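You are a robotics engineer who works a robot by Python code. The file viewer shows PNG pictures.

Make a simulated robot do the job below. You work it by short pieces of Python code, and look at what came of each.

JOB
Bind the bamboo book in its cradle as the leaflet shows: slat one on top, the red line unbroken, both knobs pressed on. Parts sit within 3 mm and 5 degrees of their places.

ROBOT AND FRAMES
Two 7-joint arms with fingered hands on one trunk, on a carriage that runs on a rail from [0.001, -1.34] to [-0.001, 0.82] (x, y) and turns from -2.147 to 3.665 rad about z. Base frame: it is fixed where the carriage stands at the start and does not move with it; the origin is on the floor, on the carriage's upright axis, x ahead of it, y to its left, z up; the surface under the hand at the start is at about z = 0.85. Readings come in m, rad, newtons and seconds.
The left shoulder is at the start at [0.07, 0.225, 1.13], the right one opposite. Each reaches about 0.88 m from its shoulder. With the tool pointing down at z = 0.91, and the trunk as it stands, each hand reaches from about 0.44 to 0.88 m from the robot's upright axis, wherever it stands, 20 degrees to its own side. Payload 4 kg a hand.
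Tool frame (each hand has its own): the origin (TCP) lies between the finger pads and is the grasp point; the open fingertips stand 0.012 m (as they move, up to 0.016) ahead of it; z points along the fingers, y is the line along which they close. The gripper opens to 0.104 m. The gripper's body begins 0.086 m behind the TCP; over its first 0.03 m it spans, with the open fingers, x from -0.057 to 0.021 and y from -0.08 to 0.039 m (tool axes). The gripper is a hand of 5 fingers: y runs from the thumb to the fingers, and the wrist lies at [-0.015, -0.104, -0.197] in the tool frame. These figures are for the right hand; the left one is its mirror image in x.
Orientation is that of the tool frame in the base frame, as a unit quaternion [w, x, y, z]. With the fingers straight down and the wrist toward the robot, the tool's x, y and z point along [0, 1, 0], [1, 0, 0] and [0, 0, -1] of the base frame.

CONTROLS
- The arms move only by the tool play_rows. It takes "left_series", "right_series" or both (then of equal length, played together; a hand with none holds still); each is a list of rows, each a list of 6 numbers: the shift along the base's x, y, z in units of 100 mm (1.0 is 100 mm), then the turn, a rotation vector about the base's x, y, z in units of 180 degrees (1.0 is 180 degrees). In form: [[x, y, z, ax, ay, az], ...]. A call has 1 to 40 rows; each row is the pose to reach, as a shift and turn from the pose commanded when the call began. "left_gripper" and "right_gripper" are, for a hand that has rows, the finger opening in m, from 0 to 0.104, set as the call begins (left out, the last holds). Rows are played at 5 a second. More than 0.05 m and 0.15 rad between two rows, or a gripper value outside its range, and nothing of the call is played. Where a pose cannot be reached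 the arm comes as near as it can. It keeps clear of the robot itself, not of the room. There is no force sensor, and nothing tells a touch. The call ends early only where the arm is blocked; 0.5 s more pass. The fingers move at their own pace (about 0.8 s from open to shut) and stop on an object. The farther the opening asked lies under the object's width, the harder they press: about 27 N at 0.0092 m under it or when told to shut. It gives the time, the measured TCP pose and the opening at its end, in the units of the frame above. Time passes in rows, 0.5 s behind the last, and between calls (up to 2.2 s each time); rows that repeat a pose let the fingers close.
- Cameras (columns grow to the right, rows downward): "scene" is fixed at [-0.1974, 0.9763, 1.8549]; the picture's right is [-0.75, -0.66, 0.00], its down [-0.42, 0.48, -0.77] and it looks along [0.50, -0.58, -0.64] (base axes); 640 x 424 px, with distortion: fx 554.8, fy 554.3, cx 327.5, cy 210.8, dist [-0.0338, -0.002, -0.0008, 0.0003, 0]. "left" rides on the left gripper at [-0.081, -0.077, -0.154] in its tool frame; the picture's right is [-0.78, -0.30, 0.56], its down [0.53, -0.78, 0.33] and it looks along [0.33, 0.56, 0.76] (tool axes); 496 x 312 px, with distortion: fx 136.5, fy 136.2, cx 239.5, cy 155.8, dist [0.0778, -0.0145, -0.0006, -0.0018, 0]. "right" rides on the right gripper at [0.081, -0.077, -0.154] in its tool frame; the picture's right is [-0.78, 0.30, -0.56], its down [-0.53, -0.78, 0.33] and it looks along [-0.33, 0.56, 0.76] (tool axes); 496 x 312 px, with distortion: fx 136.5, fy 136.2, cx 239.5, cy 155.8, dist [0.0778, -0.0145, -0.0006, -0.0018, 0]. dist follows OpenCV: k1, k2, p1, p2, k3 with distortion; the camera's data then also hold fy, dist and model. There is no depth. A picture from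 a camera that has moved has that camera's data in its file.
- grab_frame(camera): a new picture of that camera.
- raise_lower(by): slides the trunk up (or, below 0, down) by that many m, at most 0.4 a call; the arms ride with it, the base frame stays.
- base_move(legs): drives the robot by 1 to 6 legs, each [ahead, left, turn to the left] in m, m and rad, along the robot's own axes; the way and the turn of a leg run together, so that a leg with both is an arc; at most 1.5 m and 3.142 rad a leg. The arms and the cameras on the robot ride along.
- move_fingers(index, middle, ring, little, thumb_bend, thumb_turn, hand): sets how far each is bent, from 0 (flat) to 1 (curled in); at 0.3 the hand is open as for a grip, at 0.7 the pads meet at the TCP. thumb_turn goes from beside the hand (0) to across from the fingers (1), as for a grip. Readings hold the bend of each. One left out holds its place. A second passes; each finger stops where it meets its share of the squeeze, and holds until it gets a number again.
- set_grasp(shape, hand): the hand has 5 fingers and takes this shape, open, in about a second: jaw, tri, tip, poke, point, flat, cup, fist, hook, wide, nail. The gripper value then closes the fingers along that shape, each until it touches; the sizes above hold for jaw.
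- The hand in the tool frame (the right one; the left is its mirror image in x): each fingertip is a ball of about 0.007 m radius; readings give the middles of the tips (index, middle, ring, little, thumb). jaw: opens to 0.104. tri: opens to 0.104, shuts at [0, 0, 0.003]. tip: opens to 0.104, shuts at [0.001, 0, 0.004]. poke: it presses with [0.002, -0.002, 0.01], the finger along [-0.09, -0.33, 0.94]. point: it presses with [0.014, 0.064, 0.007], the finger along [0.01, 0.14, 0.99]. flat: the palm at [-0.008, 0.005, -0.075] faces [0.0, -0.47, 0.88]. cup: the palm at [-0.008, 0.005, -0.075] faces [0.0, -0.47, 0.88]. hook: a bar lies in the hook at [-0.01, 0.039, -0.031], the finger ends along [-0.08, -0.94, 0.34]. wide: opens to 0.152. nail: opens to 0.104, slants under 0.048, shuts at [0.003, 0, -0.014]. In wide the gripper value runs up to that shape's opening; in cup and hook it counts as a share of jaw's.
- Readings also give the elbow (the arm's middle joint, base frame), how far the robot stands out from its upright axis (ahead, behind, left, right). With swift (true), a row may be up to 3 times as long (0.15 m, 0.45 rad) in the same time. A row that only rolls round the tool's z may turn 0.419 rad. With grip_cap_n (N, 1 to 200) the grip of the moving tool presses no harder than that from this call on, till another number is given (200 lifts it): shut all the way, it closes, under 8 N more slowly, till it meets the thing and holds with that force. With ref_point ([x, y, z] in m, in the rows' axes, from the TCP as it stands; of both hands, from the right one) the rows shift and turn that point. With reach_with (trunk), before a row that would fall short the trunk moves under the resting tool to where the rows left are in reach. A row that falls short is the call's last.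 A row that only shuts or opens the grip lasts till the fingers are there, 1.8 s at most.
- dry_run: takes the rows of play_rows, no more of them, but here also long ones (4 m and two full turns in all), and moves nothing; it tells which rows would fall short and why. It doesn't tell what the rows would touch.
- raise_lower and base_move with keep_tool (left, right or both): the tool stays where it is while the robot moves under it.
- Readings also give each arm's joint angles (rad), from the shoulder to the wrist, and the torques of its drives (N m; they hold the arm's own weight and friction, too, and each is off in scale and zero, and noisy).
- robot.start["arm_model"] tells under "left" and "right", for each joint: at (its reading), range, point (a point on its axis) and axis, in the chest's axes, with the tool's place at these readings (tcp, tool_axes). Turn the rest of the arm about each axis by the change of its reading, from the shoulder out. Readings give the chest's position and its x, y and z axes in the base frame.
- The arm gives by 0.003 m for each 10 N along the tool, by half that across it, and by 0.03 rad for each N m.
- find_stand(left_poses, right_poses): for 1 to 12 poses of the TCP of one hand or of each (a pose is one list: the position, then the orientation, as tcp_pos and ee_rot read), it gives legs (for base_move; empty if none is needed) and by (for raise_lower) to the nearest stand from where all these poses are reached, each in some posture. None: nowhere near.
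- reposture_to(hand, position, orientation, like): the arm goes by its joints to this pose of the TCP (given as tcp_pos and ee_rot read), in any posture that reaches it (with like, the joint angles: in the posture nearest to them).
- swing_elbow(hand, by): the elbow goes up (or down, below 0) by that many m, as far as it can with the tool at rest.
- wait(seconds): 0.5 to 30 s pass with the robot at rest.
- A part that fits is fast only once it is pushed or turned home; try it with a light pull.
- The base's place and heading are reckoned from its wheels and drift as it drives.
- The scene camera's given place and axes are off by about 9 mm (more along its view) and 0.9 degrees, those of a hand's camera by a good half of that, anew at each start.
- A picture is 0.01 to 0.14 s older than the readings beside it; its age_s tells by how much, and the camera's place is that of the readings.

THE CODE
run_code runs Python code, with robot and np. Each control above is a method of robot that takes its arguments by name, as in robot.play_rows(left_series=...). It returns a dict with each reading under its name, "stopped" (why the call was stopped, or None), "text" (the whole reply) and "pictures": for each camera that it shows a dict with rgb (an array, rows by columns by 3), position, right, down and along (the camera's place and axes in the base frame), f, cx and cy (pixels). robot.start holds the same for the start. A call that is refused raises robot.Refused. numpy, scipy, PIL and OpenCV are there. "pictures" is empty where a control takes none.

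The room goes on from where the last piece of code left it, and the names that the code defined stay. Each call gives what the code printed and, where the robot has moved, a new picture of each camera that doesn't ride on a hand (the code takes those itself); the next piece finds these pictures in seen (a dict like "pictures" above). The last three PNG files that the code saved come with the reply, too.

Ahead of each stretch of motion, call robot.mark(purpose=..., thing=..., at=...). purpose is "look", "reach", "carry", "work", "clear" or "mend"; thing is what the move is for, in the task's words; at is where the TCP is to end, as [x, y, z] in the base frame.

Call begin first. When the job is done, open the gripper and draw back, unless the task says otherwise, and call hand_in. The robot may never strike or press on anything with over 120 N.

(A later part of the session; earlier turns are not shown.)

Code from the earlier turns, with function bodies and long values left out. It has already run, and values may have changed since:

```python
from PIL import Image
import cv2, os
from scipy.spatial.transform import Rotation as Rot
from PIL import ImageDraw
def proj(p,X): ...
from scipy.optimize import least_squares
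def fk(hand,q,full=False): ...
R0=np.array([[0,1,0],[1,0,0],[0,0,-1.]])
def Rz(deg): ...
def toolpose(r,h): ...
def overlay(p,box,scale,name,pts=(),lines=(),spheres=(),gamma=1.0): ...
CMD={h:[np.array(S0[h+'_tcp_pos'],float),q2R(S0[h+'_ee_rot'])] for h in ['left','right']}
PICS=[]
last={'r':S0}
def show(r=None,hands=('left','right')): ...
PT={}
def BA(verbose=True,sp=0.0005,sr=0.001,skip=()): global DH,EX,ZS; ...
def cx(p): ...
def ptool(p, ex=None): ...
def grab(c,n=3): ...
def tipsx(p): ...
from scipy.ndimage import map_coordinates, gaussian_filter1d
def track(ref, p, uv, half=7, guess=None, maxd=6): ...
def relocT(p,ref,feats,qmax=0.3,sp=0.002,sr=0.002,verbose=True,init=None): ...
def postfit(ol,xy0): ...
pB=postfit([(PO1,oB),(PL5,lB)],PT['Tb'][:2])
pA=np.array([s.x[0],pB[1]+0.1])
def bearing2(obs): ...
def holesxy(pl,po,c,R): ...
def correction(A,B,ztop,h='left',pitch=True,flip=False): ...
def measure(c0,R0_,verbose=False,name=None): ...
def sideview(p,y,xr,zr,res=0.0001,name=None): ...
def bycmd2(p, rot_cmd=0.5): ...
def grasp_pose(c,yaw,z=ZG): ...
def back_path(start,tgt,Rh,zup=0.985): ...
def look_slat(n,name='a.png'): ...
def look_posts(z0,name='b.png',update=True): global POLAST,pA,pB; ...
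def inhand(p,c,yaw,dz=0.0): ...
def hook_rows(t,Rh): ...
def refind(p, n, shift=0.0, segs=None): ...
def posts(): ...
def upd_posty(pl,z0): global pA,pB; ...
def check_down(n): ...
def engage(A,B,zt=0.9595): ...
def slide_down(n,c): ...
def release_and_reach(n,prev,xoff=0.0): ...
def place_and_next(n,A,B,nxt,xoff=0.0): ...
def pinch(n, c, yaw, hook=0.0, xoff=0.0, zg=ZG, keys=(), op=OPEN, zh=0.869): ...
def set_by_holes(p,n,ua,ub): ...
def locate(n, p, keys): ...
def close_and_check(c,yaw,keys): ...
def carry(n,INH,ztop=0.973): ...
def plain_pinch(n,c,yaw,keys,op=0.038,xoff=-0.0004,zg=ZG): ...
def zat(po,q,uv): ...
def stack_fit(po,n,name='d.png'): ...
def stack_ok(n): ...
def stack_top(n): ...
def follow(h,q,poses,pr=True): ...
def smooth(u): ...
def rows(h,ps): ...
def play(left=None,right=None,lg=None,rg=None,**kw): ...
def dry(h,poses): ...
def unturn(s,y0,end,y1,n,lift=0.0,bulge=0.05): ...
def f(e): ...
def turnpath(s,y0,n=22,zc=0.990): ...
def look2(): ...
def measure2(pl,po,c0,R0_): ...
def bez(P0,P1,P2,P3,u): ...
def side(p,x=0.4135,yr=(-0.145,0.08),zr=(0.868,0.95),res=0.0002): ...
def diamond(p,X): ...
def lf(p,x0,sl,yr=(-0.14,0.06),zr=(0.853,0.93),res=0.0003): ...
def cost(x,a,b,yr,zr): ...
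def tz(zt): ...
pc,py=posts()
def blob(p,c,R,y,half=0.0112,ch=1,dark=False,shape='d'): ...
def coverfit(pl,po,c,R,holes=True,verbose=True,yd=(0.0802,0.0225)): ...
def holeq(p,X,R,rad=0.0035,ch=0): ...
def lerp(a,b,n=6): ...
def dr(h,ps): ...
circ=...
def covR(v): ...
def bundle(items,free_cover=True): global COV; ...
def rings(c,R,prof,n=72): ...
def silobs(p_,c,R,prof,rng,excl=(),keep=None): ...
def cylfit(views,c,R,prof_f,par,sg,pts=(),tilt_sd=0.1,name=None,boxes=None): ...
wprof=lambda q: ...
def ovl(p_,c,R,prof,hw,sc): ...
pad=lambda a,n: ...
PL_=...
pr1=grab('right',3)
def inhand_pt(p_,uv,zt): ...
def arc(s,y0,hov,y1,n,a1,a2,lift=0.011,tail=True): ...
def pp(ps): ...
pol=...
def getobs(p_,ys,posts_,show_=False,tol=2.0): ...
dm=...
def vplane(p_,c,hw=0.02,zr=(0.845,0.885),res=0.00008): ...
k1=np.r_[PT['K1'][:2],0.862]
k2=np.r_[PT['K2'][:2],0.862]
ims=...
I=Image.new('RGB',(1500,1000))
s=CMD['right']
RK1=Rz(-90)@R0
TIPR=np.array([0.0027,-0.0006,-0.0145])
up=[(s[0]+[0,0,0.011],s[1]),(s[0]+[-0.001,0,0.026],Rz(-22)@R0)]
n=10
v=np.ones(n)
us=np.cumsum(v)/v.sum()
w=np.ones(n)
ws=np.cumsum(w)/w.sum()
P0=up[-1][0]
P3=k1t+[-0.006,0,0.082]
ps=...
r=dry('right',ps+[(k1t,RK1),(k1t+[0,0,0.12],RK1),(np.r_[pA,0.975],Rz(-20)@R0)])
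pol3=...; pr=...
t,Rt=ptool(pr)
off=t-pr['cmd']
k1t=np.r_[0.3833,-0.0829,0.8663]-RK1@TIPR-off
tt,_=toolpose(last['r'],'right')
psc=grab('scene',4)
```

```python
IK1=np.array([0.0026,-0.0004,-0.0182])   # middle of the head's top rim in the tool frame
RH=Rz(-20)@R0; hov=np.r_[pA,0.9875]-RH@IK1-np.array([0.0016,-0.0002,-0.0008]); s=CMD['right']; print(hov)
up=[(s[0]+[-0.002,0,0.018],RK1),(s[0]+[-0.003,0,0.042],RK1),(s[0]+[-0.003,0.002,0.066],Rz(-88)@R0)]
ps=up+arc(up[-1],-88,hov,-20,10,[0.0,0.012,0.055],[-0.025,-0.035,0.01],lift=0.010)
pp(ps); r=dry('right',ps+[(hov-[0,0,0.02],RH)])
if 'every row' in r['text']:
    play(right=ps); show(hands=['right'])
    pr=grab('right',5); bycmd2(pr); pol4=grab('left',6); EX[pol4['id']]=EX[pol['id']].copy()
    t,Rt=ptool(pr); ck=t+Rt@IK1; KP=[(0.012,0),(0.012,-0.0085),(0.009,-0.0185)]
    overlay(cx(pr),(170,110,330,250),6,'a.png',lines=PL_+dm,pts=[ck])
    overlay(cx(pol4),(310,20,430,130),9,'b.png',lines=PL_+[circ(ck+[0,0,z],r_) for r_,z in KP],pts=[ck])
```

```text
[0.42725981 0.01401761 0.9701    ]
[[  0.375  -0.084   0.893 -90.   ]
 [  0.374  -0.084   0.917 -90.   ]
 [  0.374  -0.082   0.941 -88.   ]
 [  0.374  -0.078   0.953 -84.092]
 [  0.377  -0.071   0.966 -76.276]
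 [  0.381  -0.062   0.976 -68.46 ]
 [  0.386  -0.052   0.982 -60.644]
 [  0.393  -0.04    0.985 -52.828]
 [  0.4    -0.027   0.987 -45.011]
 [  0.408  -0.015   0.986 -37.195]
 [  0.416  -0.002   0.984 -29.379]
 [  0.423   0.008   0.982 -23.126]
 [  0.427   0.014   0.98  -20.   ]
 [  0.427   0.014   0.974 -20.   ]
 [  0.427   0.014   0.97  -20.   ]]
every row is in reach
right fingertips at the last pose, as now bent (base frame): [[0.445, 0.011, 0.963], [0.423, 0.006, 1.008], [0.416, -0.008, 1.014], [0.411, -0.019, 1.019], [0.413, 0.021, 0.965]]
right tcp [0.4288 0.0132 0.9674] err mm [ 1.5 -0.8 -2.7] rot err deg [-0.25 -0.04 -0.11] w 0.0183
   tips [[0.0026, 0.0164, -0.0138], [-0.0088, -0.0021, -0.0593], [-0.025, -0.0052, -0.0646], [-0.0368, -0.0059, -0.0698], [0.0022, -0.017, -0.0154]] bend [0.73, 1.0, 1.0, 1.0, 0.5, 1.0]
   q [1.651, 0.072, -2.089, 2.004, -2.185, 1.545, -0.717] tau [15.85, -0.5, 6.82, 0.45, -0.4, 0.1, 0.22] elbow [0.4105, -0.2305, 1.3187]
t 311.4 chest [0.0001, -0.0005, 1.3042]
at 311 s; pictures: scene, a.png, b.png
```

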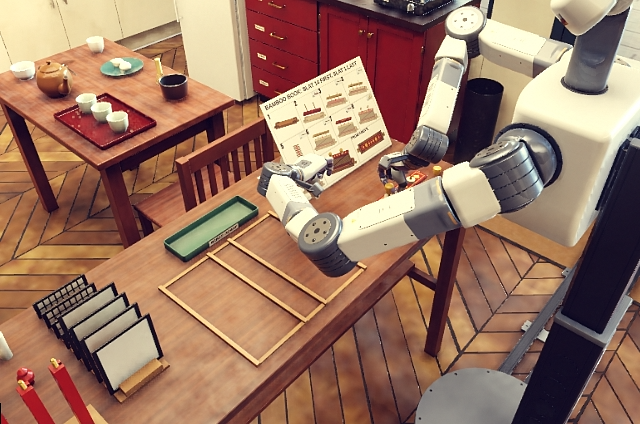

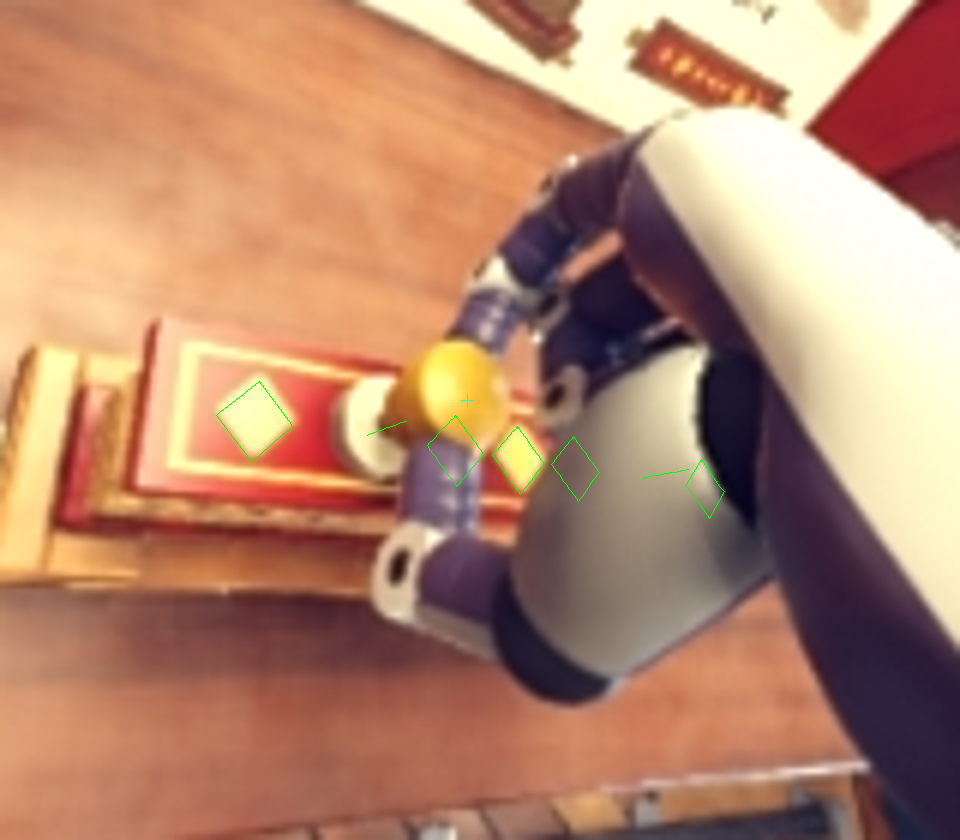

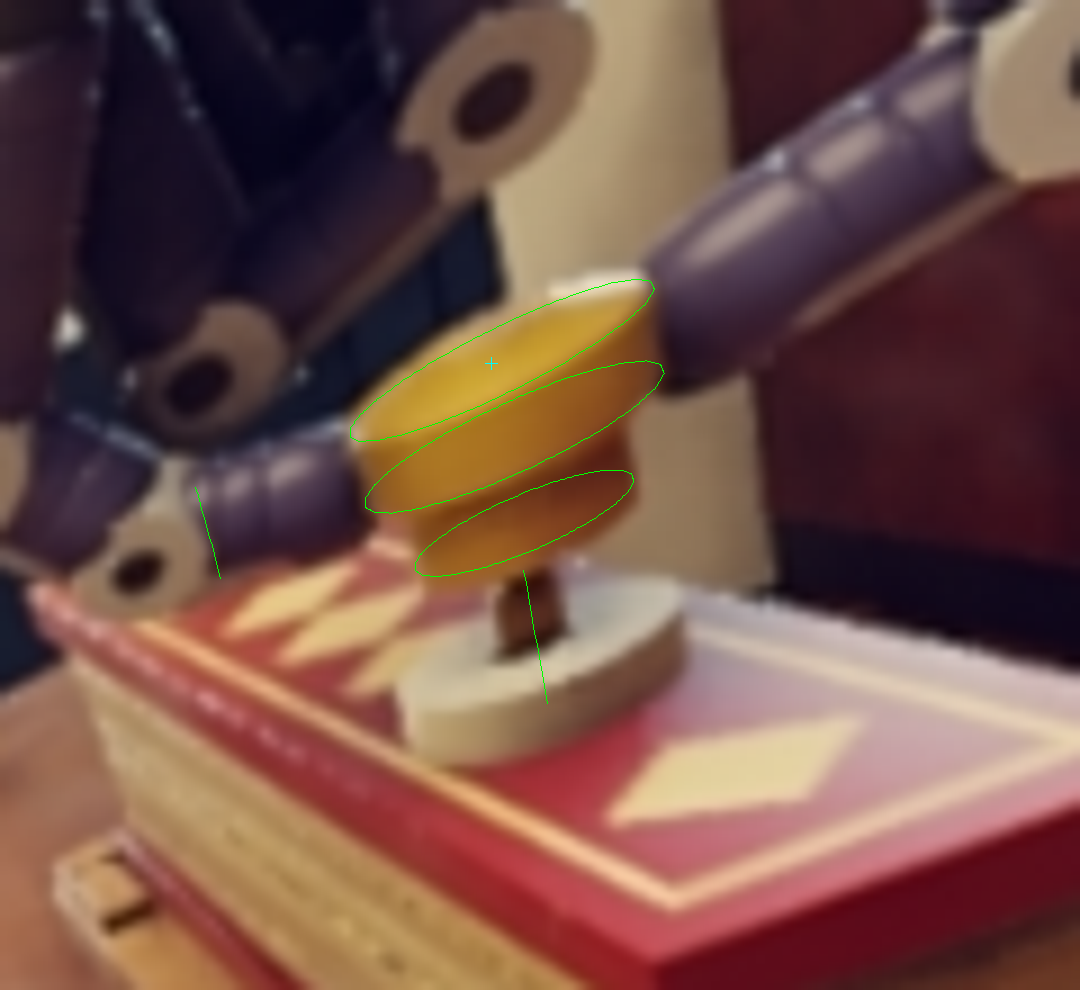

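```python
def knob_edges(p_,c,R,q,use):
    # q: head radius, head height, stem radius, whole height
    cam=R.T@(cx(p_)['position']-c); a0=np.arctan2(cam[1],cam[0]); E=[]
    def arcp(r,z,lo,hi,step,tag):
        for a in np.radians(np.arange(lo,hi+0.1,step)): E.append((tag,a0+a,r,z,'c'))
    for tag,rngs in use.items():
        for lo,hi in rngs:
            if tag=='top': arcp(0,0,lo,hi,8,tag)
            elif tag=='head': arcp(0,1,lo,hi,8,tag)
            elif tag=='foot': arcp(2,3,lo,hi,10,tag)
            elif tag in('stemL','stemR'):
                d=np.hypot(cam[0],cam[1]); a=a0+(1 if tag=='stemR' else -1)*np.arccos(q[2]/d)
                for u in np.linspace(lo,hi,6): E.append((tag,a,2,u,'l'))
    return E
def kpts(E,q):
    X=[];T=[]
    for tag,a,ri,z,k in E:
        r=q[ri]; zz=(0 if z==0 else -q[z]) if k=='c' else -(q[1]+(q[3]-q[1])*z)
        X.append([r*np.cos(a),r*np.sin(a),zz]); T.append([-np.sin(a),np.cos(a),0] if k=='c' else [0,0,1])
    return np.array(X),np.array(T)
def knobfit(views,c,R,q,sg,tilt_sd=0.1,name=None,rngs=(2.0,1.4,1.0,1.0),zprior=None):
    q=np.array(q,float); q0=q.copy()
    for rng in rngs:
        O=[]
        for p_,use in views:
            pc_=cx(p_); E=knob_edges(p_,c,R,q,use); X,T=kpts(E,q); U=proj(pc_,X@R.T+c); D=proj(pc_,(X+T*1e-4)@R.T+c)-U; D/=np.linalg.norm(D,axis=1)[:,None]; N=np.stack([-D[:,1],D[:,0]],1)
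            im=p_['rgb'].astype(np.float32); ss=np.arange(-rng-1.5,rng+1.51,0.1); keep=[];Uo=[]
            for i in range(len(E)):
                Q=U[i]+ss[:,None]*N[i]; pr_=sum(np.stack([map_coordinates(im[...,ch],[Q[:,1]+k*D[i,1],Q[:,0]+k*D[i,0]],order=1) for ch in range(3)],1) for k in(-0.5,0.5))
                gr=np.linalg.norm(gaussian_filter1d(pr_,4,order=1,axis=0,mode='nearest'),axis=1); gr[np.abs(ss)>rng]=0; j=gr.argmax()
                if abs(ss[j])<rng-0.06: keep.append(i); Uo.append(U[i]+ss[j]*N[i])
            O.append((pc_,[E[i] for i in keep],np.array(Uo),N[keep]))
        def f(x):
            Rr=Rot.from_rotvec([x[3],x[4],0]).as_matrix()@R
            o=[((proj(pc_,kpts(E,q+x[5:])[0]@Rr.T+c+x[:3])-U)*N).sum(1)/0.4 for pc_,E,U,N in O]
            return np.concatenate(o+[(q+x[5:]-q0)/sg*0.3,Rr[:2,2]/tilt_sd]+([[(c[2]+x[2]-zprior[0])/zprior[1]]] if zprior else []))
        def g(x):
            r=f(x); n=sum(len(o_[1]) for o_ in O); r[:n]=np.sign(r[:n])*np.sqrt(2*0.6**2*(np.sqrt(1+(r[:n]/0.6)**2)-1)); r[n:n+4]/=0.3; return r
        s_=least_squares(g,np.zeros(9),x_scale=1e-3); x=s_.x; c=c+x[:3]; R=Rot.from_rotvec([x[3],x[4],0]).as_matrix()@R; q=q+x[5:]
    sd=np.sqrt(np.diag(np.linalg.inv(s_.jac.T@s_.jac)))
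    print('top',c.round(4),'tilt deg',np.degrees(R[:2,2]).round(1),'size mm',(q*1000).round(2),'sd',(sd[:3]*1000).round(2),np.degrees(sd[3:5]).round(1))
    if name:
        ims=[]
        for pc_,E,U,N in O:
            L=proj(pc_,rings(c,R,[(q[0],0),(q[2],-q[3])])[1]); m=(L.min(0)+L.max(0))/2; hw=int((L.max(0)-L.min(0)).max()/2+5); bx=(int(m[0])-hw,int(m[1])-hw,int(m[0])+hw,int(m[1])+hw); sc=560//(2*hw)
            I=overlay(pc_,bx,sc,None,lines=[circ(c+R@[0,0,z],r,R) for r,z in[(q[0],0),(q[0],-q[1]),(q[2],-q[3])]],pts=[c]); d=ImageDraw.Draw(I)
            for u in U: U_,V_=(u+0.5-bx[:2])*sc; d.ellipse([U_-2,V_-2,U_+2,V_+2],fill=(255,0,255))
            ims.append(I)
        I=Image.new('RGB',(sum(i.width for i in ims),max(i.height for i in ims))); x0=0
        for i in ims: I.paste(i,(x0,0)); x0+=i.width
        I.save(name)
    return c,R,q
cK,RK,qK=knobfit([(PICS[161],{'top':[(-180,172)],'head':[(-70,30)],'foot':[(-80,10)]}),(PICS[170],{'top':[(-180,172)],'head':[(-70,30)],'foot':[(-80,10)]}),(PICS[162],{'top':[(-180,172)]})],np.array([0.3833,-0.0829,0.870]),np.eye(3),[0.012,0.0085,0.009,0.0185],np.array([0.0005,0.001,0.0005,0.001]),tilt_sd=0.001,name='a.png')
```

```text
top [ 0.3834 -0.0823  0.8697] tilt deg [-0. -0.] size mm [11.89  8.82  9.23 20.15] sd [0.06 0.08 0.11] [0.1 0.1]
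at 311 s; pictures: a.png
```

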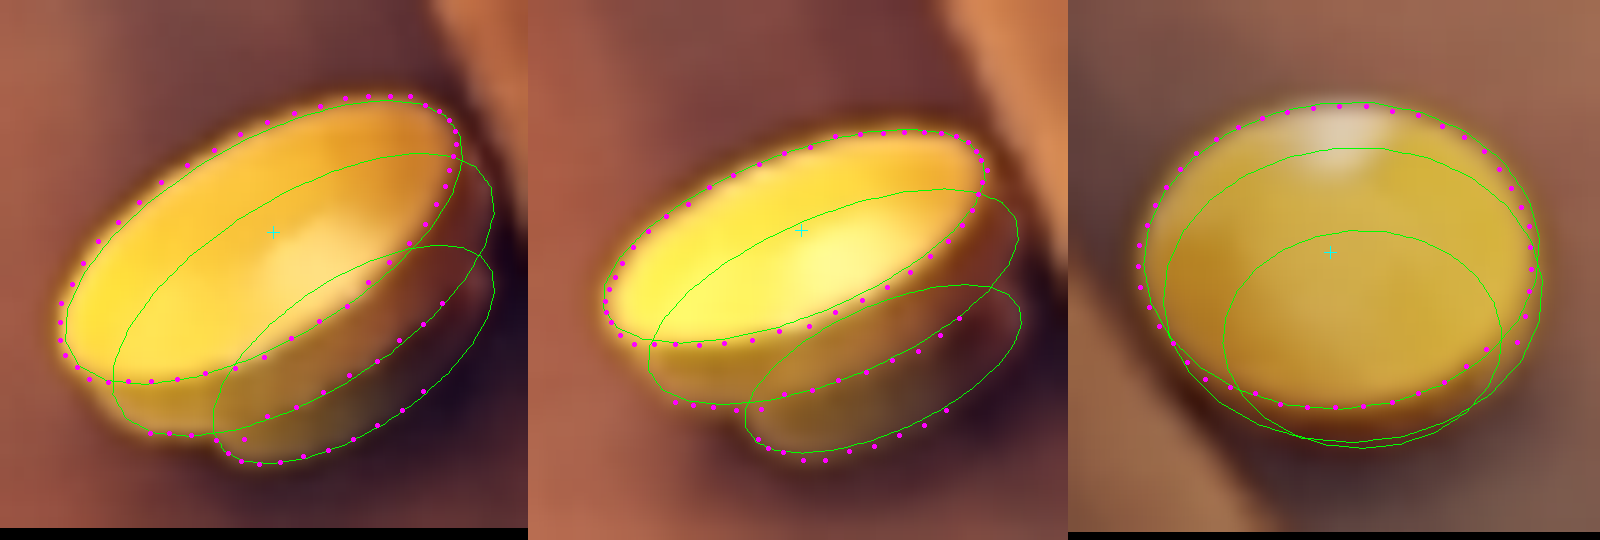

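```python
QK=[0.0119,0.0089,0.0091,0.0196]
p182=PICS[182]
for rep in range(2):
    bundle([(p182,getobs(p182,(-0.08,-0.022,0,0.022),[(pB,0.954,0.959)],show_=rep)),(pr,getobs(pr,(0.08,0),[])),(pol4,getobs(pol4,(0.08,-0.022,0),[(pA,0.9535,0.958)],show_=rep)),(pol3,getobs(pol3,(0.08,-0.022,0),[(pA,0.9535,0.958),(pB,0.954,0.958)],show_=rep))],free_cover=True)
USE_L={'top':[(-55,55),(125,150),(-150,-125)],'head':[(-50,50)],'foot':[(-60,70)],'stemL':[(0.55,0.9)],'stemR':[(0.55,0.9)]}
USE_R={'top':[(-180,172)],'head':[(-20,50)],'foot':[(-30,40)]}
cK,RK,qK=knobfit([(pr,USE_R),(pol4,USE_L)],ck+[-0.0005,0.001,-0.001],np.eye(3),QK,np.array([0.0001,0.0003,0.0002,0.0004]),name='a.png')
bot=cK-RK[:,2]*qK[3]; print('top - post',((cK[:2]-pA)*1000).round(2),'foot - post',((bot[:2]-pA)*1000).round(2),bot[2].round(4))
```

```text
182 right shift [-0.4  0.   0.6 -0.4  0.2 -0.6] diam [[0.13, -0.01], [-0.05, 0.15], [0.02, 0.14], [0.05, -0.06]] post (np.float64(-0.03), np.float64(0.05), 10)
186 right shift [ 0.   0.7  0.5 -0.6  0.7  0.2] diam [[0.02, 0.18], [-0.07, -0.17]] post []
187 left shift [ 2.   0.5  0.1  0.4 -0.3 -0.1] diam [[-0.02, -0.04], [-0.16, 0.03], [0.11, 0.04]] post (np.float64(0.02), np.float64(0.05), 11)
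183 left shift [ 1.4  0.3  0.2  0.3 -0.2  0.1] diam [[-0.04, -0.03], [-0.07, -0.0], [0.15, 0.04]] post (np.float64(-0.0), np.float64(0.08), 23)
cover [-0.    0.92] 0.9456 0.21
[5.9 5.7 5.5 5.4 5.2 5.2 5.1 5.1 5.1 5.1 5.1 5.1] [-0.01 -0.02  0.07  0.06  0.05  0.04  0.03  0.02  0.01 -0.    0.09  0.08]
[4.7 5.8 5.6 5.6 5.7 5.7 5.7 5.7 5.7 5.6 5.7 5.6] [-0.74 -0.09  0.01  0.   -0.05 -0.06 -0.06 -0.01 -0.02  0.03  0.07  0.07]
[4.7 5.3 5.3 5.2 5.4 5.4 5.6 5.6 5.6 5.7 5.6 5.5] [-0.49 -0.09  0.    0.05  0.04  0.04 -0.02 -0.07 -0.07 -0.03  0.02 -0.04]
[5.  5.1 5.  5.1 5.1 5.  5.1 5.1 4.9 5.1 5.1 5.2] [-0.15 -0.11 -0.06 -0.01 -0.01  0.04  0.09  0.08  0.13  0.18  0.08  0.13]
182 right shift [-0.3 -0.1  0.3 -0.1  0.1 -0.3] diam [[0.12, -0.02], [-0.05, 0.14], [0.01, 0.12], [0.04, -0.07]] post (np.float64(-0.02), np.float64(0.03), 11)
186 right shift [-0.4  0.3  0.5 -0.2  0.   0.2] diam [[0.01, 0.13], [-0.02, -0.16]] post []
187 left shift [ 1.2  0.4  0.1  0.2 -0.2 -0. ] diam [[-0.02, -0.02], [-0.14, 0.03], [0.1, 0.01]] post (np.float64(0.01), np.float64(0.05), 11)
183 left shift [ 0.8  0.2  0.1  0.2 -0.1  0.1] diam [[-0.03, -0.02], [-0.08, -0.0], [0.12, 0.03]] post (np.float64(-0.0), np.float64(0.08), 23)
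cover [0.13 1.2 ] 0.9457 0.22
top [0.4296 0.0178 0.9875] tilt deg [2.3 2.6] size mm [11.87  8.83  8.92 20.58] sd [0.11 0.19 0.14] [0.7 0.4]
top - post [0.24 1.45] foot - post [-0.58  0.5 ] 0.967
at 311 s; pictures: a.png
```

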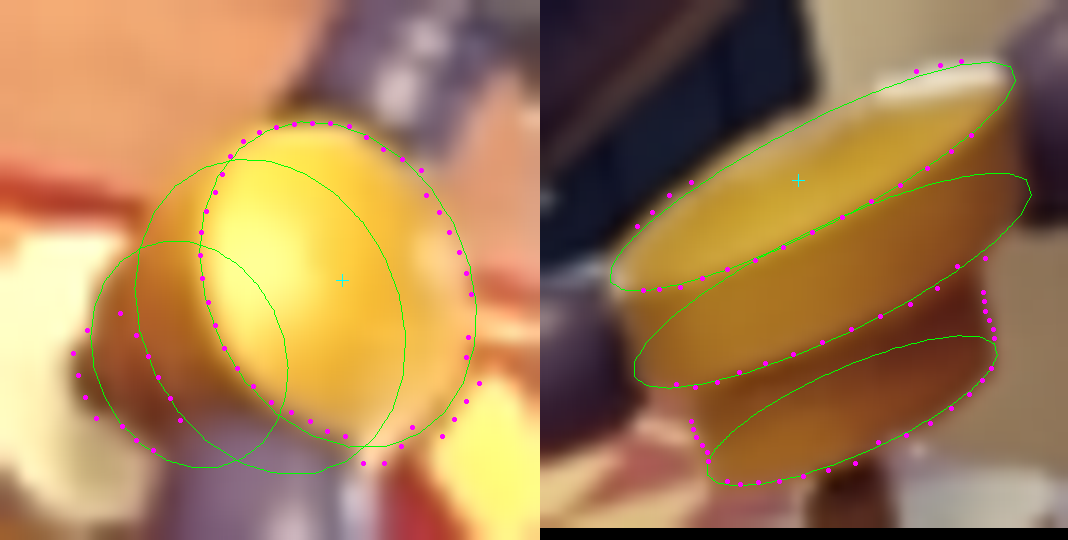

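```python
def postblob(p_,q_,z=0.957):
    # sideways offset of a post against the white washer, from the blue channel
    pc_=cx(p_); out=[]
    for z in np.linspace(0.9525,0.9575,6):
        X=np.array([*q_,z]); v=X-pc_['position']; o=np.cross([0,0,1],v); o/=np.linalg.norm(o); g=np.arange(-0.0055,0.00551,0.0001)
        U=proj(pc_,X+g[:,None]*o); V=map_coordinates(p_['rgb'][...,2].astype(float),[U[:,1],U[:,0]],order=1); bg=min(V[:8].mean(),V[-8:].mean()); w=np.clip((bg-V)/(bg-V.min())*2-0.4,0,1)
        a=(w*g).sum()/w.sum(); u=proj(pc_,X+a*o); t_=proj(pc_,X+a*o+[0,0,0.001])-u; nr=np.array([-t_[1],t_[0]])/np.linalg.norm(t_); out.append((q_,z,u,nr,a))
    print('post offset mm',np.round([x[4]*1000 for x in out],2)); return [x[:4] for x in out]
p178,p180=PICS[178],PICS[180]
COV=np.array([pc[0]-0.0002,pc[1]+0.0006,0.9455,np.radians(0.24)])
for q_ in(p178,p180,p182,pr): bycmd2(q_)
for rep in range(2):
    it=[]
    for q_ in(p178,p180):
        D,_=getobs(q_,(-0.022,0,0.022),[]); it.append((q_,(D,postblob(q_,pA))))
    it+=[(p182,getobs(p182,(-0.08,-0.022,0,0.022),[(pB,0.954,0.959)])),(pr,getobs(pr,(0.08,0),[])),(pol4,getobs(pol4,(0.08,-0.022,0),[(pA,0.9535,0.958)])),(pol3,getobs(pol3,(0.08,-0.022,0),[(pA,0.9535,0.958),(pB,0.954,0.958)]))]
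    bundle(it,free_cover=True)
USE_R={'top':[(-130,110)],'head':[(-10,50)],'foot':[(-70,-30),(30,45)]}
for ts in(0.1,0.01):
    cK,RK,qK=knobfit([(pr,USE_R),(pol4,USE_L)],ck+[-0.0005,0.001,-0.001],np.eye(3),QK,np.array([0.0001,0.0003,0.0002,0.0004]),name='a.png' if ts>0.05 else 'b.png',tilt_sd=ts)
    bot=cK-RK[:,2]*qK[3]; print('top - post',((cK[:2]-pA)*1000).round(2),'foot - post',((bot[:2]-pA)*1000).round(2),bot[2].round(4))
overlay(cx(pr),(218,160,258,195),25,'c.png',lines=[circ(np.r_[pA,0.952],0.0026),circ(np.r_[pA,0.952],0.0035),circ(np.r_[pA,0.952],0.0122),circ(bot,0.0091)])
```

```text
post offset mm [-1.19 -1.15 -1.11 -1.07 -1.05 -0.98]
post offset mm [-1.25 -1.25 -1.28 -1.28 -1.22 -1.16]
178 right shift [-0.3  0.5  0.  -0.5 -0.4 -0.9] diam [[0.07, -0.04], [0.01, -0.01], [-0.01, 0.06]] post (np.float64(-0.01), np.float64(0.08), 6)
180 right shift [-0.3  0.6 -0.  -0.9 -0.4 -0.6] diam [[0.06, -0.02], [-0.03, -0.02], [-0.04, 0.02]] post (np.float64(-0.0), np.float64(0.05), 6)
182 right shift [-0.5  0.3  0.6 -1.1  0.3 -1. ] diam [[0.11, -0.06], [-0.08, 0.16], [0.0, 0.14], [0.06, -0.06]] post (np.float64(-0.02), np.float64(0.04), 9)
186 right shift [ 0.   0.8  0.5 -0.7  0.7  0.2] diam [[0.02, 0.19], [-0.07, -0.18]] post []
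187 left shift [ 1.   0.2 -0.1  0.3 -0.2  0.2] diam [[-0.03, -0.02], [-0.12, 0.03], [0.12, 0.01]] post (np.float64(0.01), np.float64(0.04), 11)
183 left shift [ 0.9  0.1  0.1  0.3 -0.2  0.2] diam [[-0.04, -0.02], [-0.06, -0.0], [0.12, 0.03]] post (np.float64(0.0), np.float64(0.07), 24)
cover [0.03 0.99] 0.9456 0.22
post offset mm [-0.07 -0.05 -0.01  0.02  0.04  0.06]
post offset mm [ 0.04  0.03  0.   -0.01  0.02  0.07]
178 right shift [-0.1  0.   0.2  0.1 -0.  -0.1] diam [[0.04, -0.05], [-0.01, -0.02], [-0.02, 0.06]] post (np.float64(-0.0), np.float64(0.05), 6)
180 right shift [-0.1 -0.   0.1  0.  -0.   0. ] diam [[0.06, -0.02], [-0.04, -0.02], [-0.05, 0.02]] post (np.float64(0.0), np.float64(0.03), 6)
182 right shift [-0.5 -0.1  0.5 -0.   0.  -0. ] diam [[0.09, -0.04], [-0.07, 0.14], [0.01, 0.12], [0.06, -0.08]] post (np.float64(-0.01), np.float64(0.04), 11)
186 right shift [-0.3  0.2  0.6 -0.   0.2  0.2] diam [[0.03, 0.14], [-0.03, -0.17]] post []
187 left shift [ 0.5  0.2  0.1  0.1 -0.2  0. ] diam [[-0.02, -0.01], [-0.13, 0.03], [0.11, -0.01]] post (np.float64(0.01), np.float64(0.06), 11)
183 left shift [ 0.4  0.1  0.2  0.2 -0.1  0.1] diam [[-0.03, -0.01], [-0.07, -0.0], [0.11, 0.02]] post (np.float64(0.0), np.float64(0.06), 24)
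cover [0.05 0.99] 0.9456 0.24
top [0.4296 0.0175 0.9875] tilt deg [2.5 3.2] size mm [11.91  8.84  8.96 20.67] sd [0.11 0.19 0.12] [0.6 0.4]
top - post [0.22 1.12] foot - post [-0.68 -0.05] 0.9669
top [0.4294 0.0174 0.987 ] tilt deg [1.1 0.6] size mm [11.93  8.77  8.88 20.2 ] sd [0.11 0.18 0.14] [0.5 0.4]
top - post [0.08 0.98] foot - post [-0.29  0.76] 0.9668
at 311 s; pictures: a.png, b.png, c.png
```

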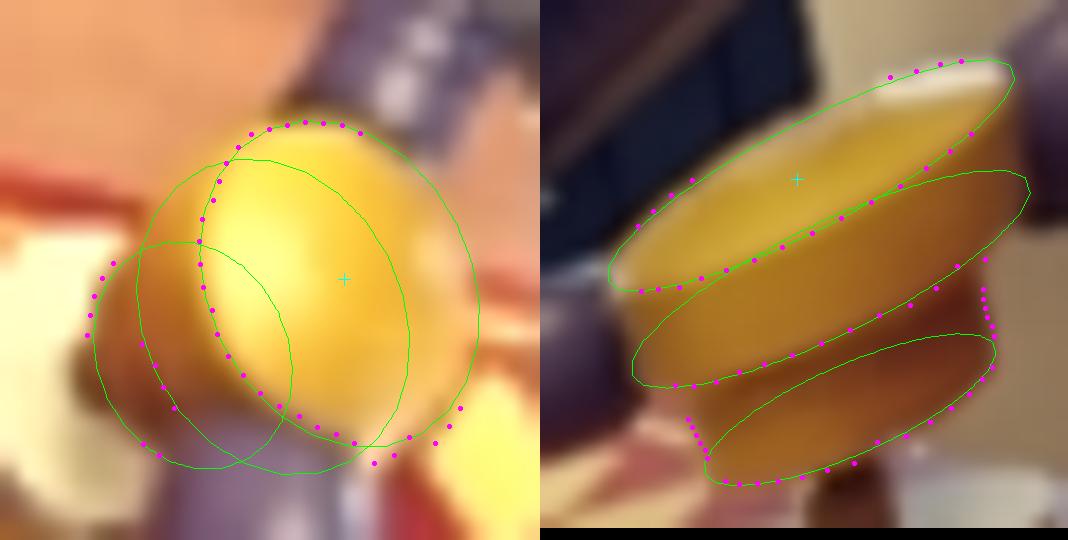

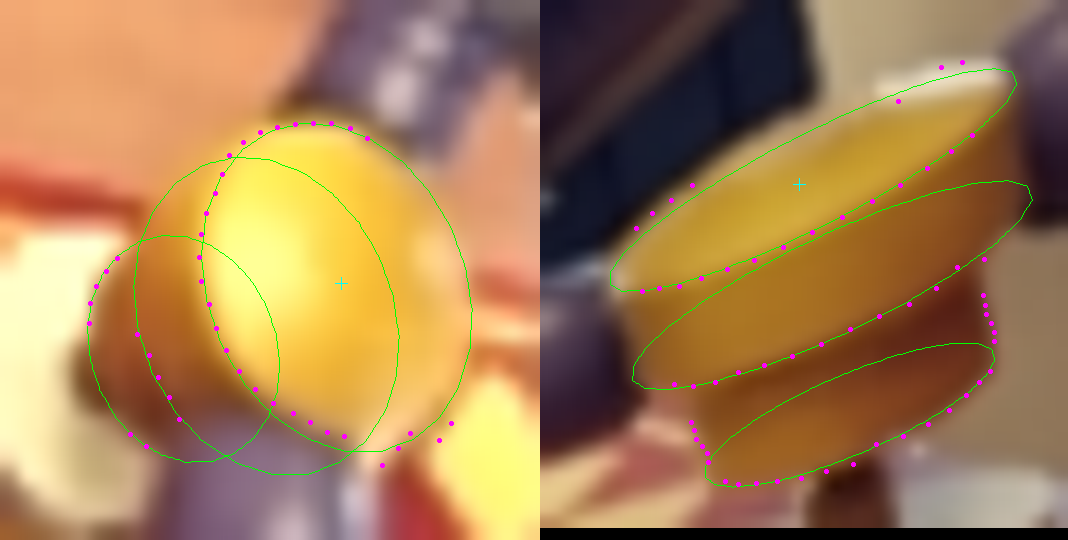

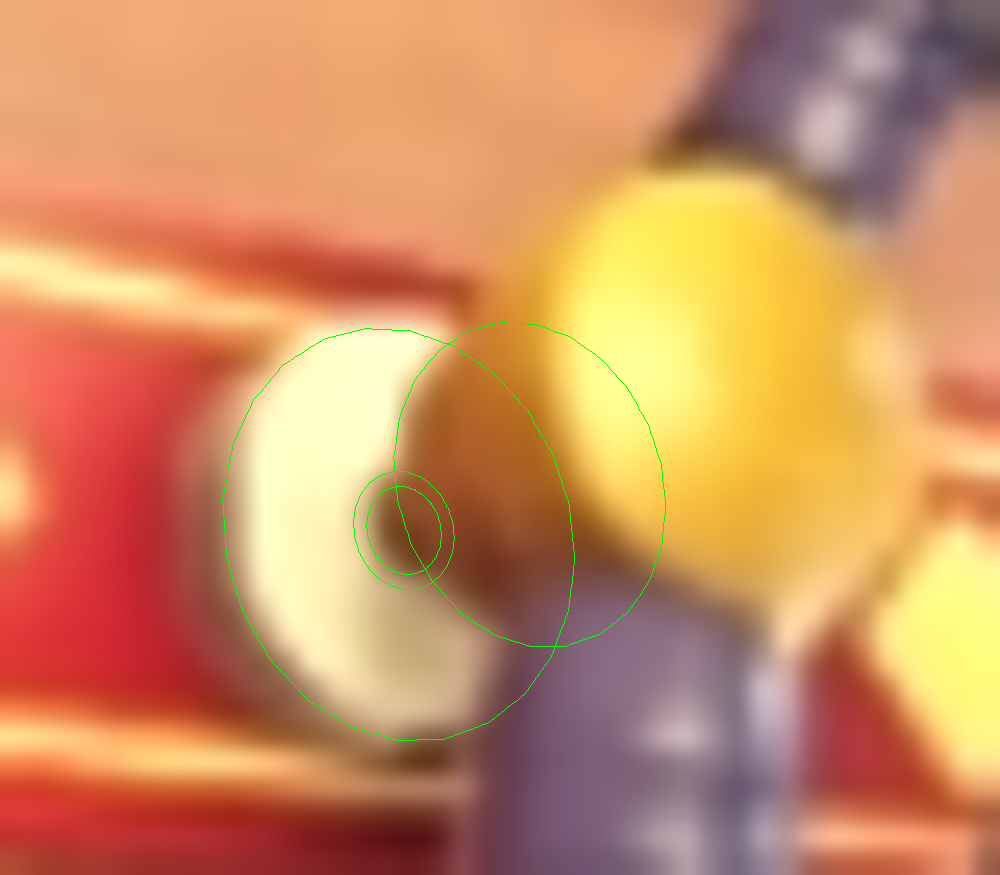

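```python
s=CMD['right']; foot=np.r_[pA+[-0.00045,0.0004],0.9668]; dR=Rot.from_rotvec(np.radians([1.4,-1.7,0])).as_matrix()
def kpose(z): return np.r_[pA,z]+dR@(s[0]-foot),dR@s[1]
tau0=np.array(last['r']['right_joint torques'])
play(right=[kpose(z) for z in(0.9658,0.9645,0.962,0.9595,0.958)]); show(hands=['right'])
def Jac(h,q):
    p_,R_,pts,axs=fk(h,np.array(q),True); return np.array([np.r_[np.cross(a,p_-o),a] for o,a in zip(pts,axs)]).T
def force(h,tau_ref,r=None):
    r=r or last['r']; J=Jac(h,r[h+'_joint angles']); d=np.array(r[h+'_joint torques'])-tau_ref; w=np.array([1,1,1,1.5,3,3,3])
    fz=(J[2]*w)@(d*w)/((J[2]*w)@(J[2]*w)); return round(float(-fz),1)
print('push N',force('right',tau0))
def lookk(z,q_,name='a.png'):
    pr_=grab('right',4); bycmd2(pr_); pl_=grab('left',5); EX[pl_['id']]=EX[pol4['id']].copy(); c=np.r_[q_,z+QK[3]]
    L=[circ(c+[0,0,zz],r_) for r_,zz in[(QK[0],0),(QK[2],-QK[3])]]
    m=proj(cx(pl_),c).astype(int); a=overlay(cx(pr_),(215,150,270,205),11,None,lines=L); b=overlay(cx(pl_),(m[0]-28,m[1]-16,m[0]+32,m[1]+44),10,None,lines=L)
    I=Image.new('RGB',(1205,605)); I.paste(a,(0,0)); I.paste(b,(605,0)); I.save(name); return pr_,pl_
pr5,pol5=lookk(0.958,pA)
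```

```text
right tcp [0.4274 0.0127 0.9596] err mm [-0.2 -0.8 -1.6] rot err deg [-0.15 -0.08  0.05] w 0.0183
   tips [[0.0026, 0.0164, -0.0138], [-0.0086, -0.0025, -0.059], [-0.025, -0.0052, -0.0646], [-0.0368, -0.0059, -0.0698], [0.0022, -0.017, -0.0154]] bend [0.73, 1.0, 1.0, 1.0, 0.5, 1.0]
   q [1.574, 0.101, -2.07, 2.011, -2.288, 1.588, -0.71] tau [15.28, -0.48, 7.08, 0.5, -0.4, -0.09, 0.19] elbow [0.4082, -0.2416, 1.2977]
t 312.7 chest [-0.0, 0.0004, 1.3051]
push N 0.8
at 313 s; pictures: scene, a.png
```

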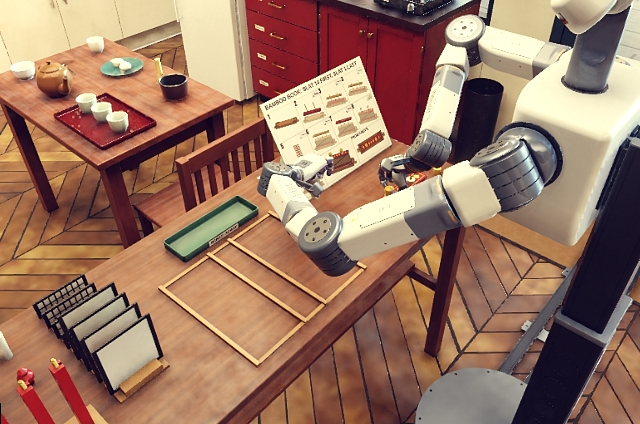

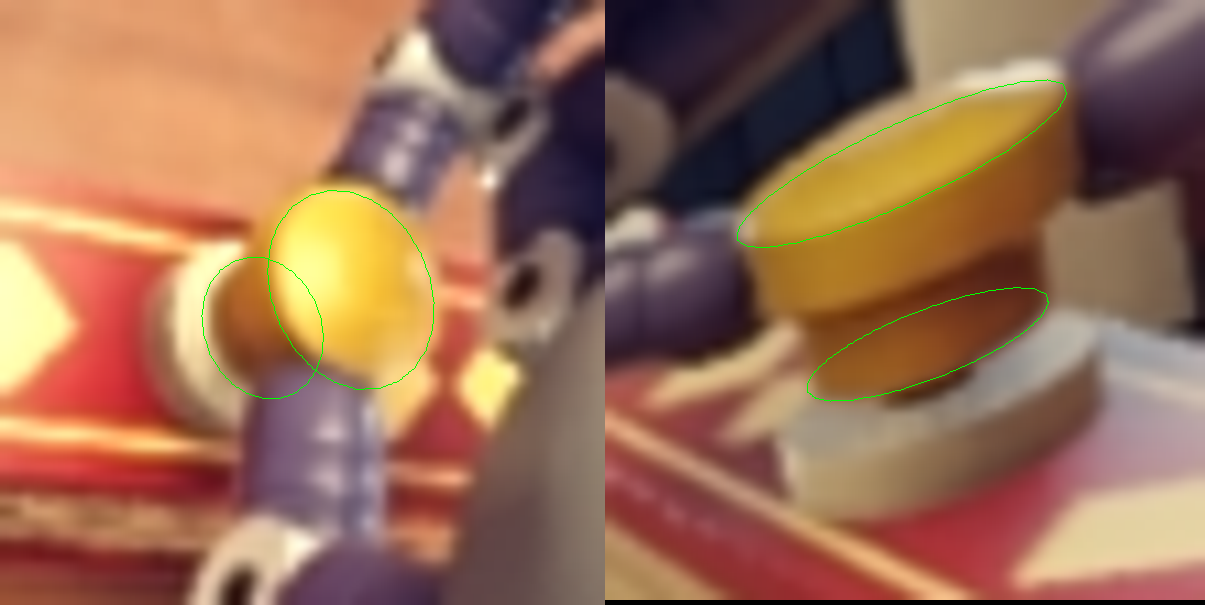

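```python
robot.mark(purpose='work',thing='press the first knob on',at=kpose(0.953)[0].round(3).tolist())
tau0=np.array(last['r']['right_joint torques'])
play(right=[kpose(z) for z in(0.956,0.9535,0.951)],rg=0.008,grip_cap_n=22); show(hands=['right']); print('push N',force('right',tau0))
pr6,pol6=lookk(0.9535,pA)
def kheight(pl_,q_,z,use=USE_L):
    bundle([(pl_,getobs(pl_,(0.08,),[]))],free_cover=False)
    c=np.r_[q_,z+QK[3]]; E=knob_edges(pl_,c,np.eye(3),QK,{'top':[(-55,55)],'head':[(-50,50)]}); pc_=cx(pl_); im=pl_['rgb'].astype(np.float32); X,T=kpts(E,QK); dz=np.arange(-0.005,0.005,0.0001); sc=[]
    for d in dz:
        a=proj(pc_,X+c+[0,0,d+0.0005]); b=proj(pc_,X+c+[0,0,d-0.0005])
        sc.append(np.abs(map_coordinates(im[...,1],[a[:,1],a[:,0]],order=3)-map_coordinates(im[...,1],[b[:,1],b[:,0]],order=3)).sum())
    return round(z+dz[np.argmax(sc)],4)
print('foot z before',kheight(pol5,pA,0.958),'now',kheight(pol6,pA,0.9545))
```

```text
right tcp [0.4288 0.0116 0.9554] err mm [ 1.2 -1.9  1.2] rot err deg [-0.02 -0.27  0.05] w 0.0171
   tips [[0.0035, 0.0151, -0.0138], [-0.0086, -0.0025, -0.059], [-0.025, -0.0052, -0.0646], [-0.0368, -0.0059, -0.0698], [0.0031, -0.0164, -0.0163]] bend [0.73, 1.0, 1.0, 1.0, 0.5, 1.0]
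   q [1.567, 0.099, -2.079, 2.005, -2.302, 1.583, -0.707] tau [12.55, -0.2, 4.86, 2.03, 0.31, -0.72, 0.07] elbow [0.411, -0.2405, 1.2949]
t 313.6 chest [-0.0013, 0.0009, 1.3044]
push N 8.0
189 left shift [-0.   0.2  0.1 -0.2 -0.1  0.2] diam [[-0.0, -0.0]] post []
cover [0.05 0.99] 0.9456 0.24
191 left shift [-0.   0.3  0.1 -0.3 -0.1  0.2] diam [[-0.0, -0.0]] post []
cover [0.05 0.99] 0.9456 0.24
foot z before 0.9589 now 0.9552
at 314 s; pictures: scene, a.png
```

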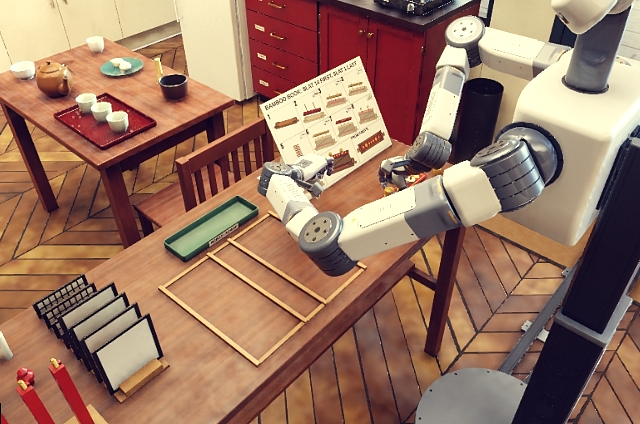

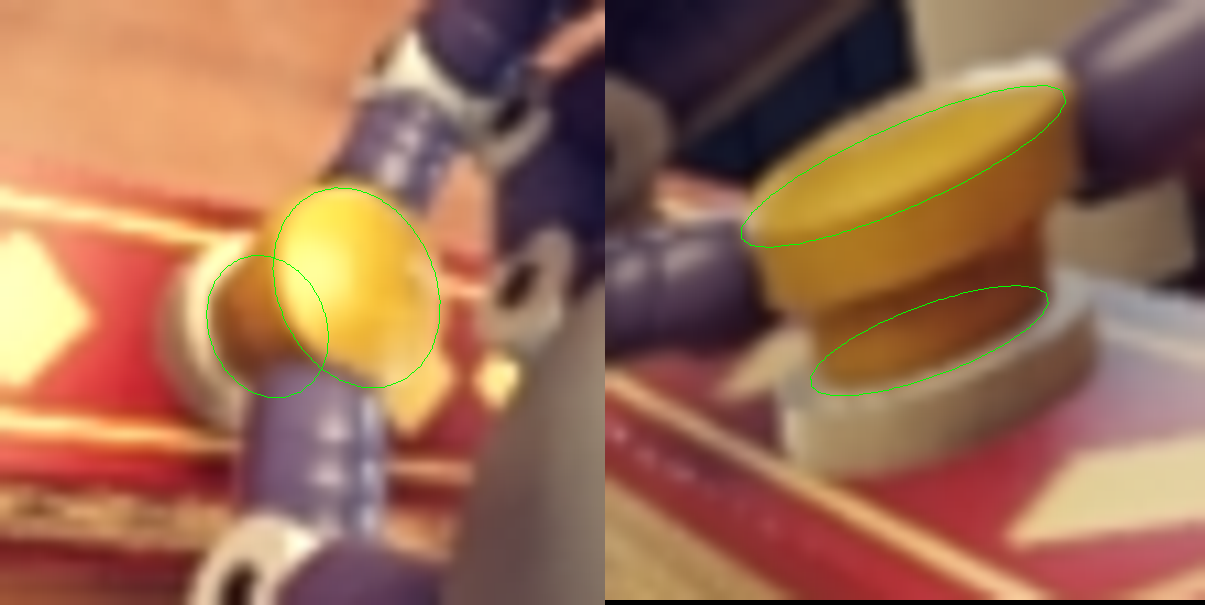

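```python
def discz(pl_,xy,r,z0,arcs=((-50,50),),ch=(0.3,0.4,0.3),sign=0,span=0.004):
    pc_=cx(pl_); cam=pc_['position'][:2]-xy; a0=np.arctan2(cam[1],cam[0]); th=a0+np.radians(np.concatenate([np.arange(a,b+1,5) for a,b in arcs])); X=np.stack([xy[0]+r*np.cos(th),xy[1]+r*np.sin(th),0*th],1)
    g=pl_['rgb'].astype(float)@np.array(ch); zs=np.arange(z0-span,z0+span,0.0001)
    V=np.array([map_coordinates(g,proj(pc_,X+[0,0,z]).T[::-1],order=3).mean() for z in zs]); d=gaussian_filter1d(V,3,order=1,mode='nearest')
    return round(zs[np.argmax(np.abs(d) if sign==0 else sign*d)],4)
for q_ in(pol3,pol4,pol6):
    print('washer top near edge',discz(q_,pA,0.0122,0.953,sign=1,span=0.002),'bottom near edge',discz(q_,pA,0.0122,0.9456,ch=(0,1,0),sign=1))
print('washer far edge',discz(pol3,pA,0.0122,0.953,arcs=((110,150),),ch=(0,1,0),sign=-1))
print('knob foot',discz(pol6,pA,0.009,0.954,ch=(0,0,1),sign=-1))
play(right=[kpose(z) for z in(0.9485,0.9455)]); show(hands=['right']); print('push N',force('right',tau0))
pr7,pol7=lookk(0.9535,pA); print('head',kheight(pol7,pA,0.9545),'knob foot',discz(pol7,pA,0.009,0.954,ch=(0,0,1),sign=-1),'washer',discz(pol7,pA,0.0122,0.9456,ch=(0,1,0),sign=1))
```

```text
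washer top near edge 0.9533 bottom near edge 0.9456
washer top near edge 0.9533 bottom near edge 0.9455
washer top near edge 0.9535 bottom near edge 0.9454
washer far edge 0.9534
knob foot 0.9544
right tcp [0.4297 0.0126 0.9542] err mm [ 2.1 -0.9  5.5] rot err deg [ 0.11 -0.46  0.05] w 0.0177
   tips [[0.0026, 0.0146, -0.0153], [-0.0089, -0.0025, -0.0593], [-0.025, -0.0052, -0.0646], [-0.0368, -0.0059, -0.0698], [0.0021, -0.0157, -0.0168]] bend [0.73, 1.0, 1.0, 1.0, 0.5, 1.0]
   q [1.564, 0.099, -2.082, 2.002, -2.309, 1.58, -0.703] tau [9.49, -0.89, 2.66, 0.52, 0.71, -1.47, 0.0] elbow [0.411, -0.2394, 1.294]
t 314.2 chest [-0.0023, 0.0001, 1.3048]
push N 15.9
193 left shift [ 0.5 -0.5 -0.7  0.6  1.5 -0.3] diam [[0.01, 0.01]] post []
cover [0.05 0.99] 0.9456 0.24
head 0.9554 knob foot 0.9545 washer 0.9461
at 314 s; pictures: scene, a.png
```

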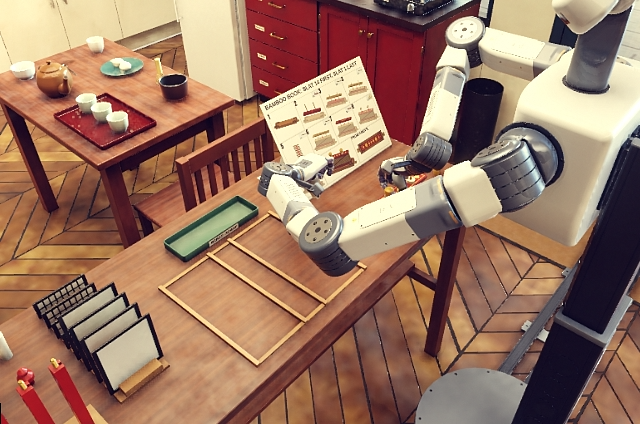

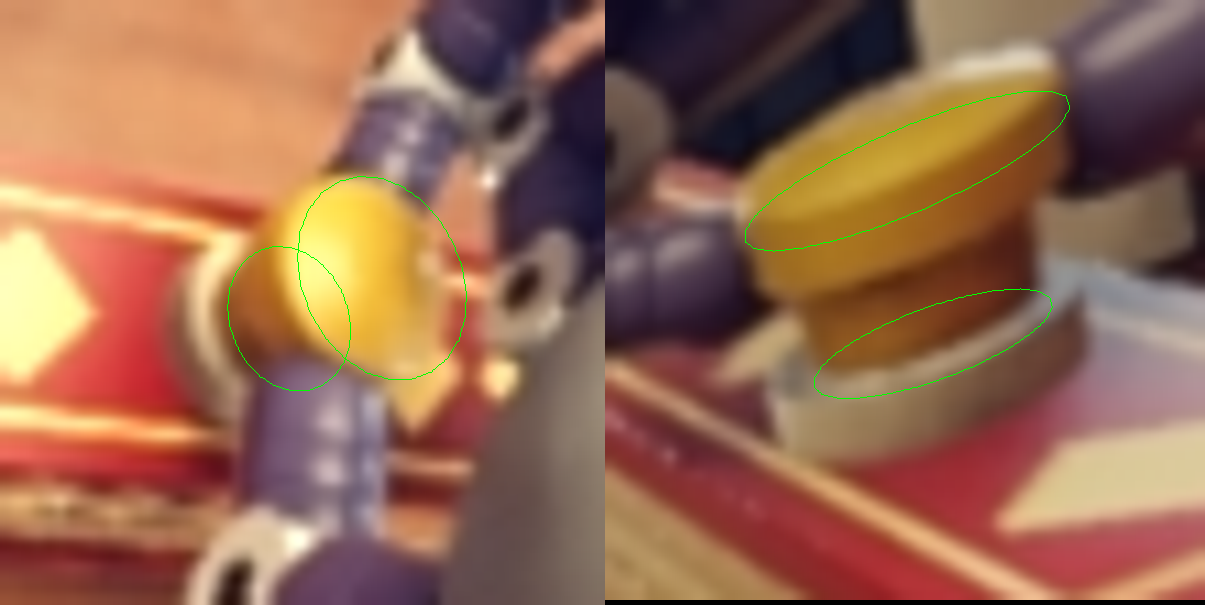

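```python
robot.mark(purpose='work',thing='try the first knob with a light pull',at=kpose(0.957)[0].round(3).tolist())
play(right=[kpose(z) for z in(0.951,0.955,0.9568)]); show(hands=['right']); print('push N',force('right',tau0))
pr8=grab('right',4); bycmd2(pr8); pol8=grab('left',6); EX[pol8['id']]=EX[pol4['id']].copy()
def shifts(ref,p_,pts):
    out={}
    for k,X in pts.items():
        uv=proj(cx(ref),np.array(X)); u,q_=track(ref,p_,uv,6); out[k]=((u-uv).round(2).tolist(),round(float(q_),2))
    return out
ST={'cradle corner':[0.4635,-0.15,0.872],'K2':[0.4603,-0.2835,0.866],'cradle near':[0.4635,0.078,0.872],'diamond A':[0.4296,0.047,0.9456],'cover corner':[0.4485,0.072,0.942],'back cover corner':[0.4485,0.071,0.878]}
print(shifts(pol5,pol8,ST))
ims=[overlay(cx(q_),(330,50,450,190),5,None) for q_ in(pol6,pol8)]
I=Image.new('RGB',(1200,700)); [I.paste(a,(600*i,0)) for i,a in enumerate(ims)]; I.save('a.png')
```

```text
right tcp [0.4298 0.0131 0.9582] err mm [ 2.2 -0.4 -1.8] rot err deg [-0.22  0.01 -0.05] w 0.0161
   tips [[0.0028, 0.0147, -0.0135], [-0.0089, -0.0025, -0.0593], [-0.025, -0.0052, -0.0646], [-0.0368, -0.0059, -0.0698], [0.003, -0.0154, -0.0155]] bend [0.73, 1.0, 1.0, 1.0, 0.5, 1.0]
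   q [1.573, 0.101, -2.073, 2.007, -2.292, 1.583, -0.71] tau [17.16, -0.54, 8.08, 0.66, -0.66, 0.09, 0.18] elbow [0.4104, -0.2402, 1.2977]
t 314.9 chest [-0.0, -0.0003, 1.3056]
push N -4.0
{'cradle corner': ([-0.1, 0.1], 0.07), 'K2': ([0.04, -0.03], 0.03), 'cradle near': ([-0.13, 0.08], 0.15), 'diamond A': ([-0.22, 0.28], 0.06), 'cover corner': ([-0.15, 0.19], 0.09), 'back cover corner': ([-0.37, 0.28], 0.11)}
at 315 s; pictures: scene, a.png
```

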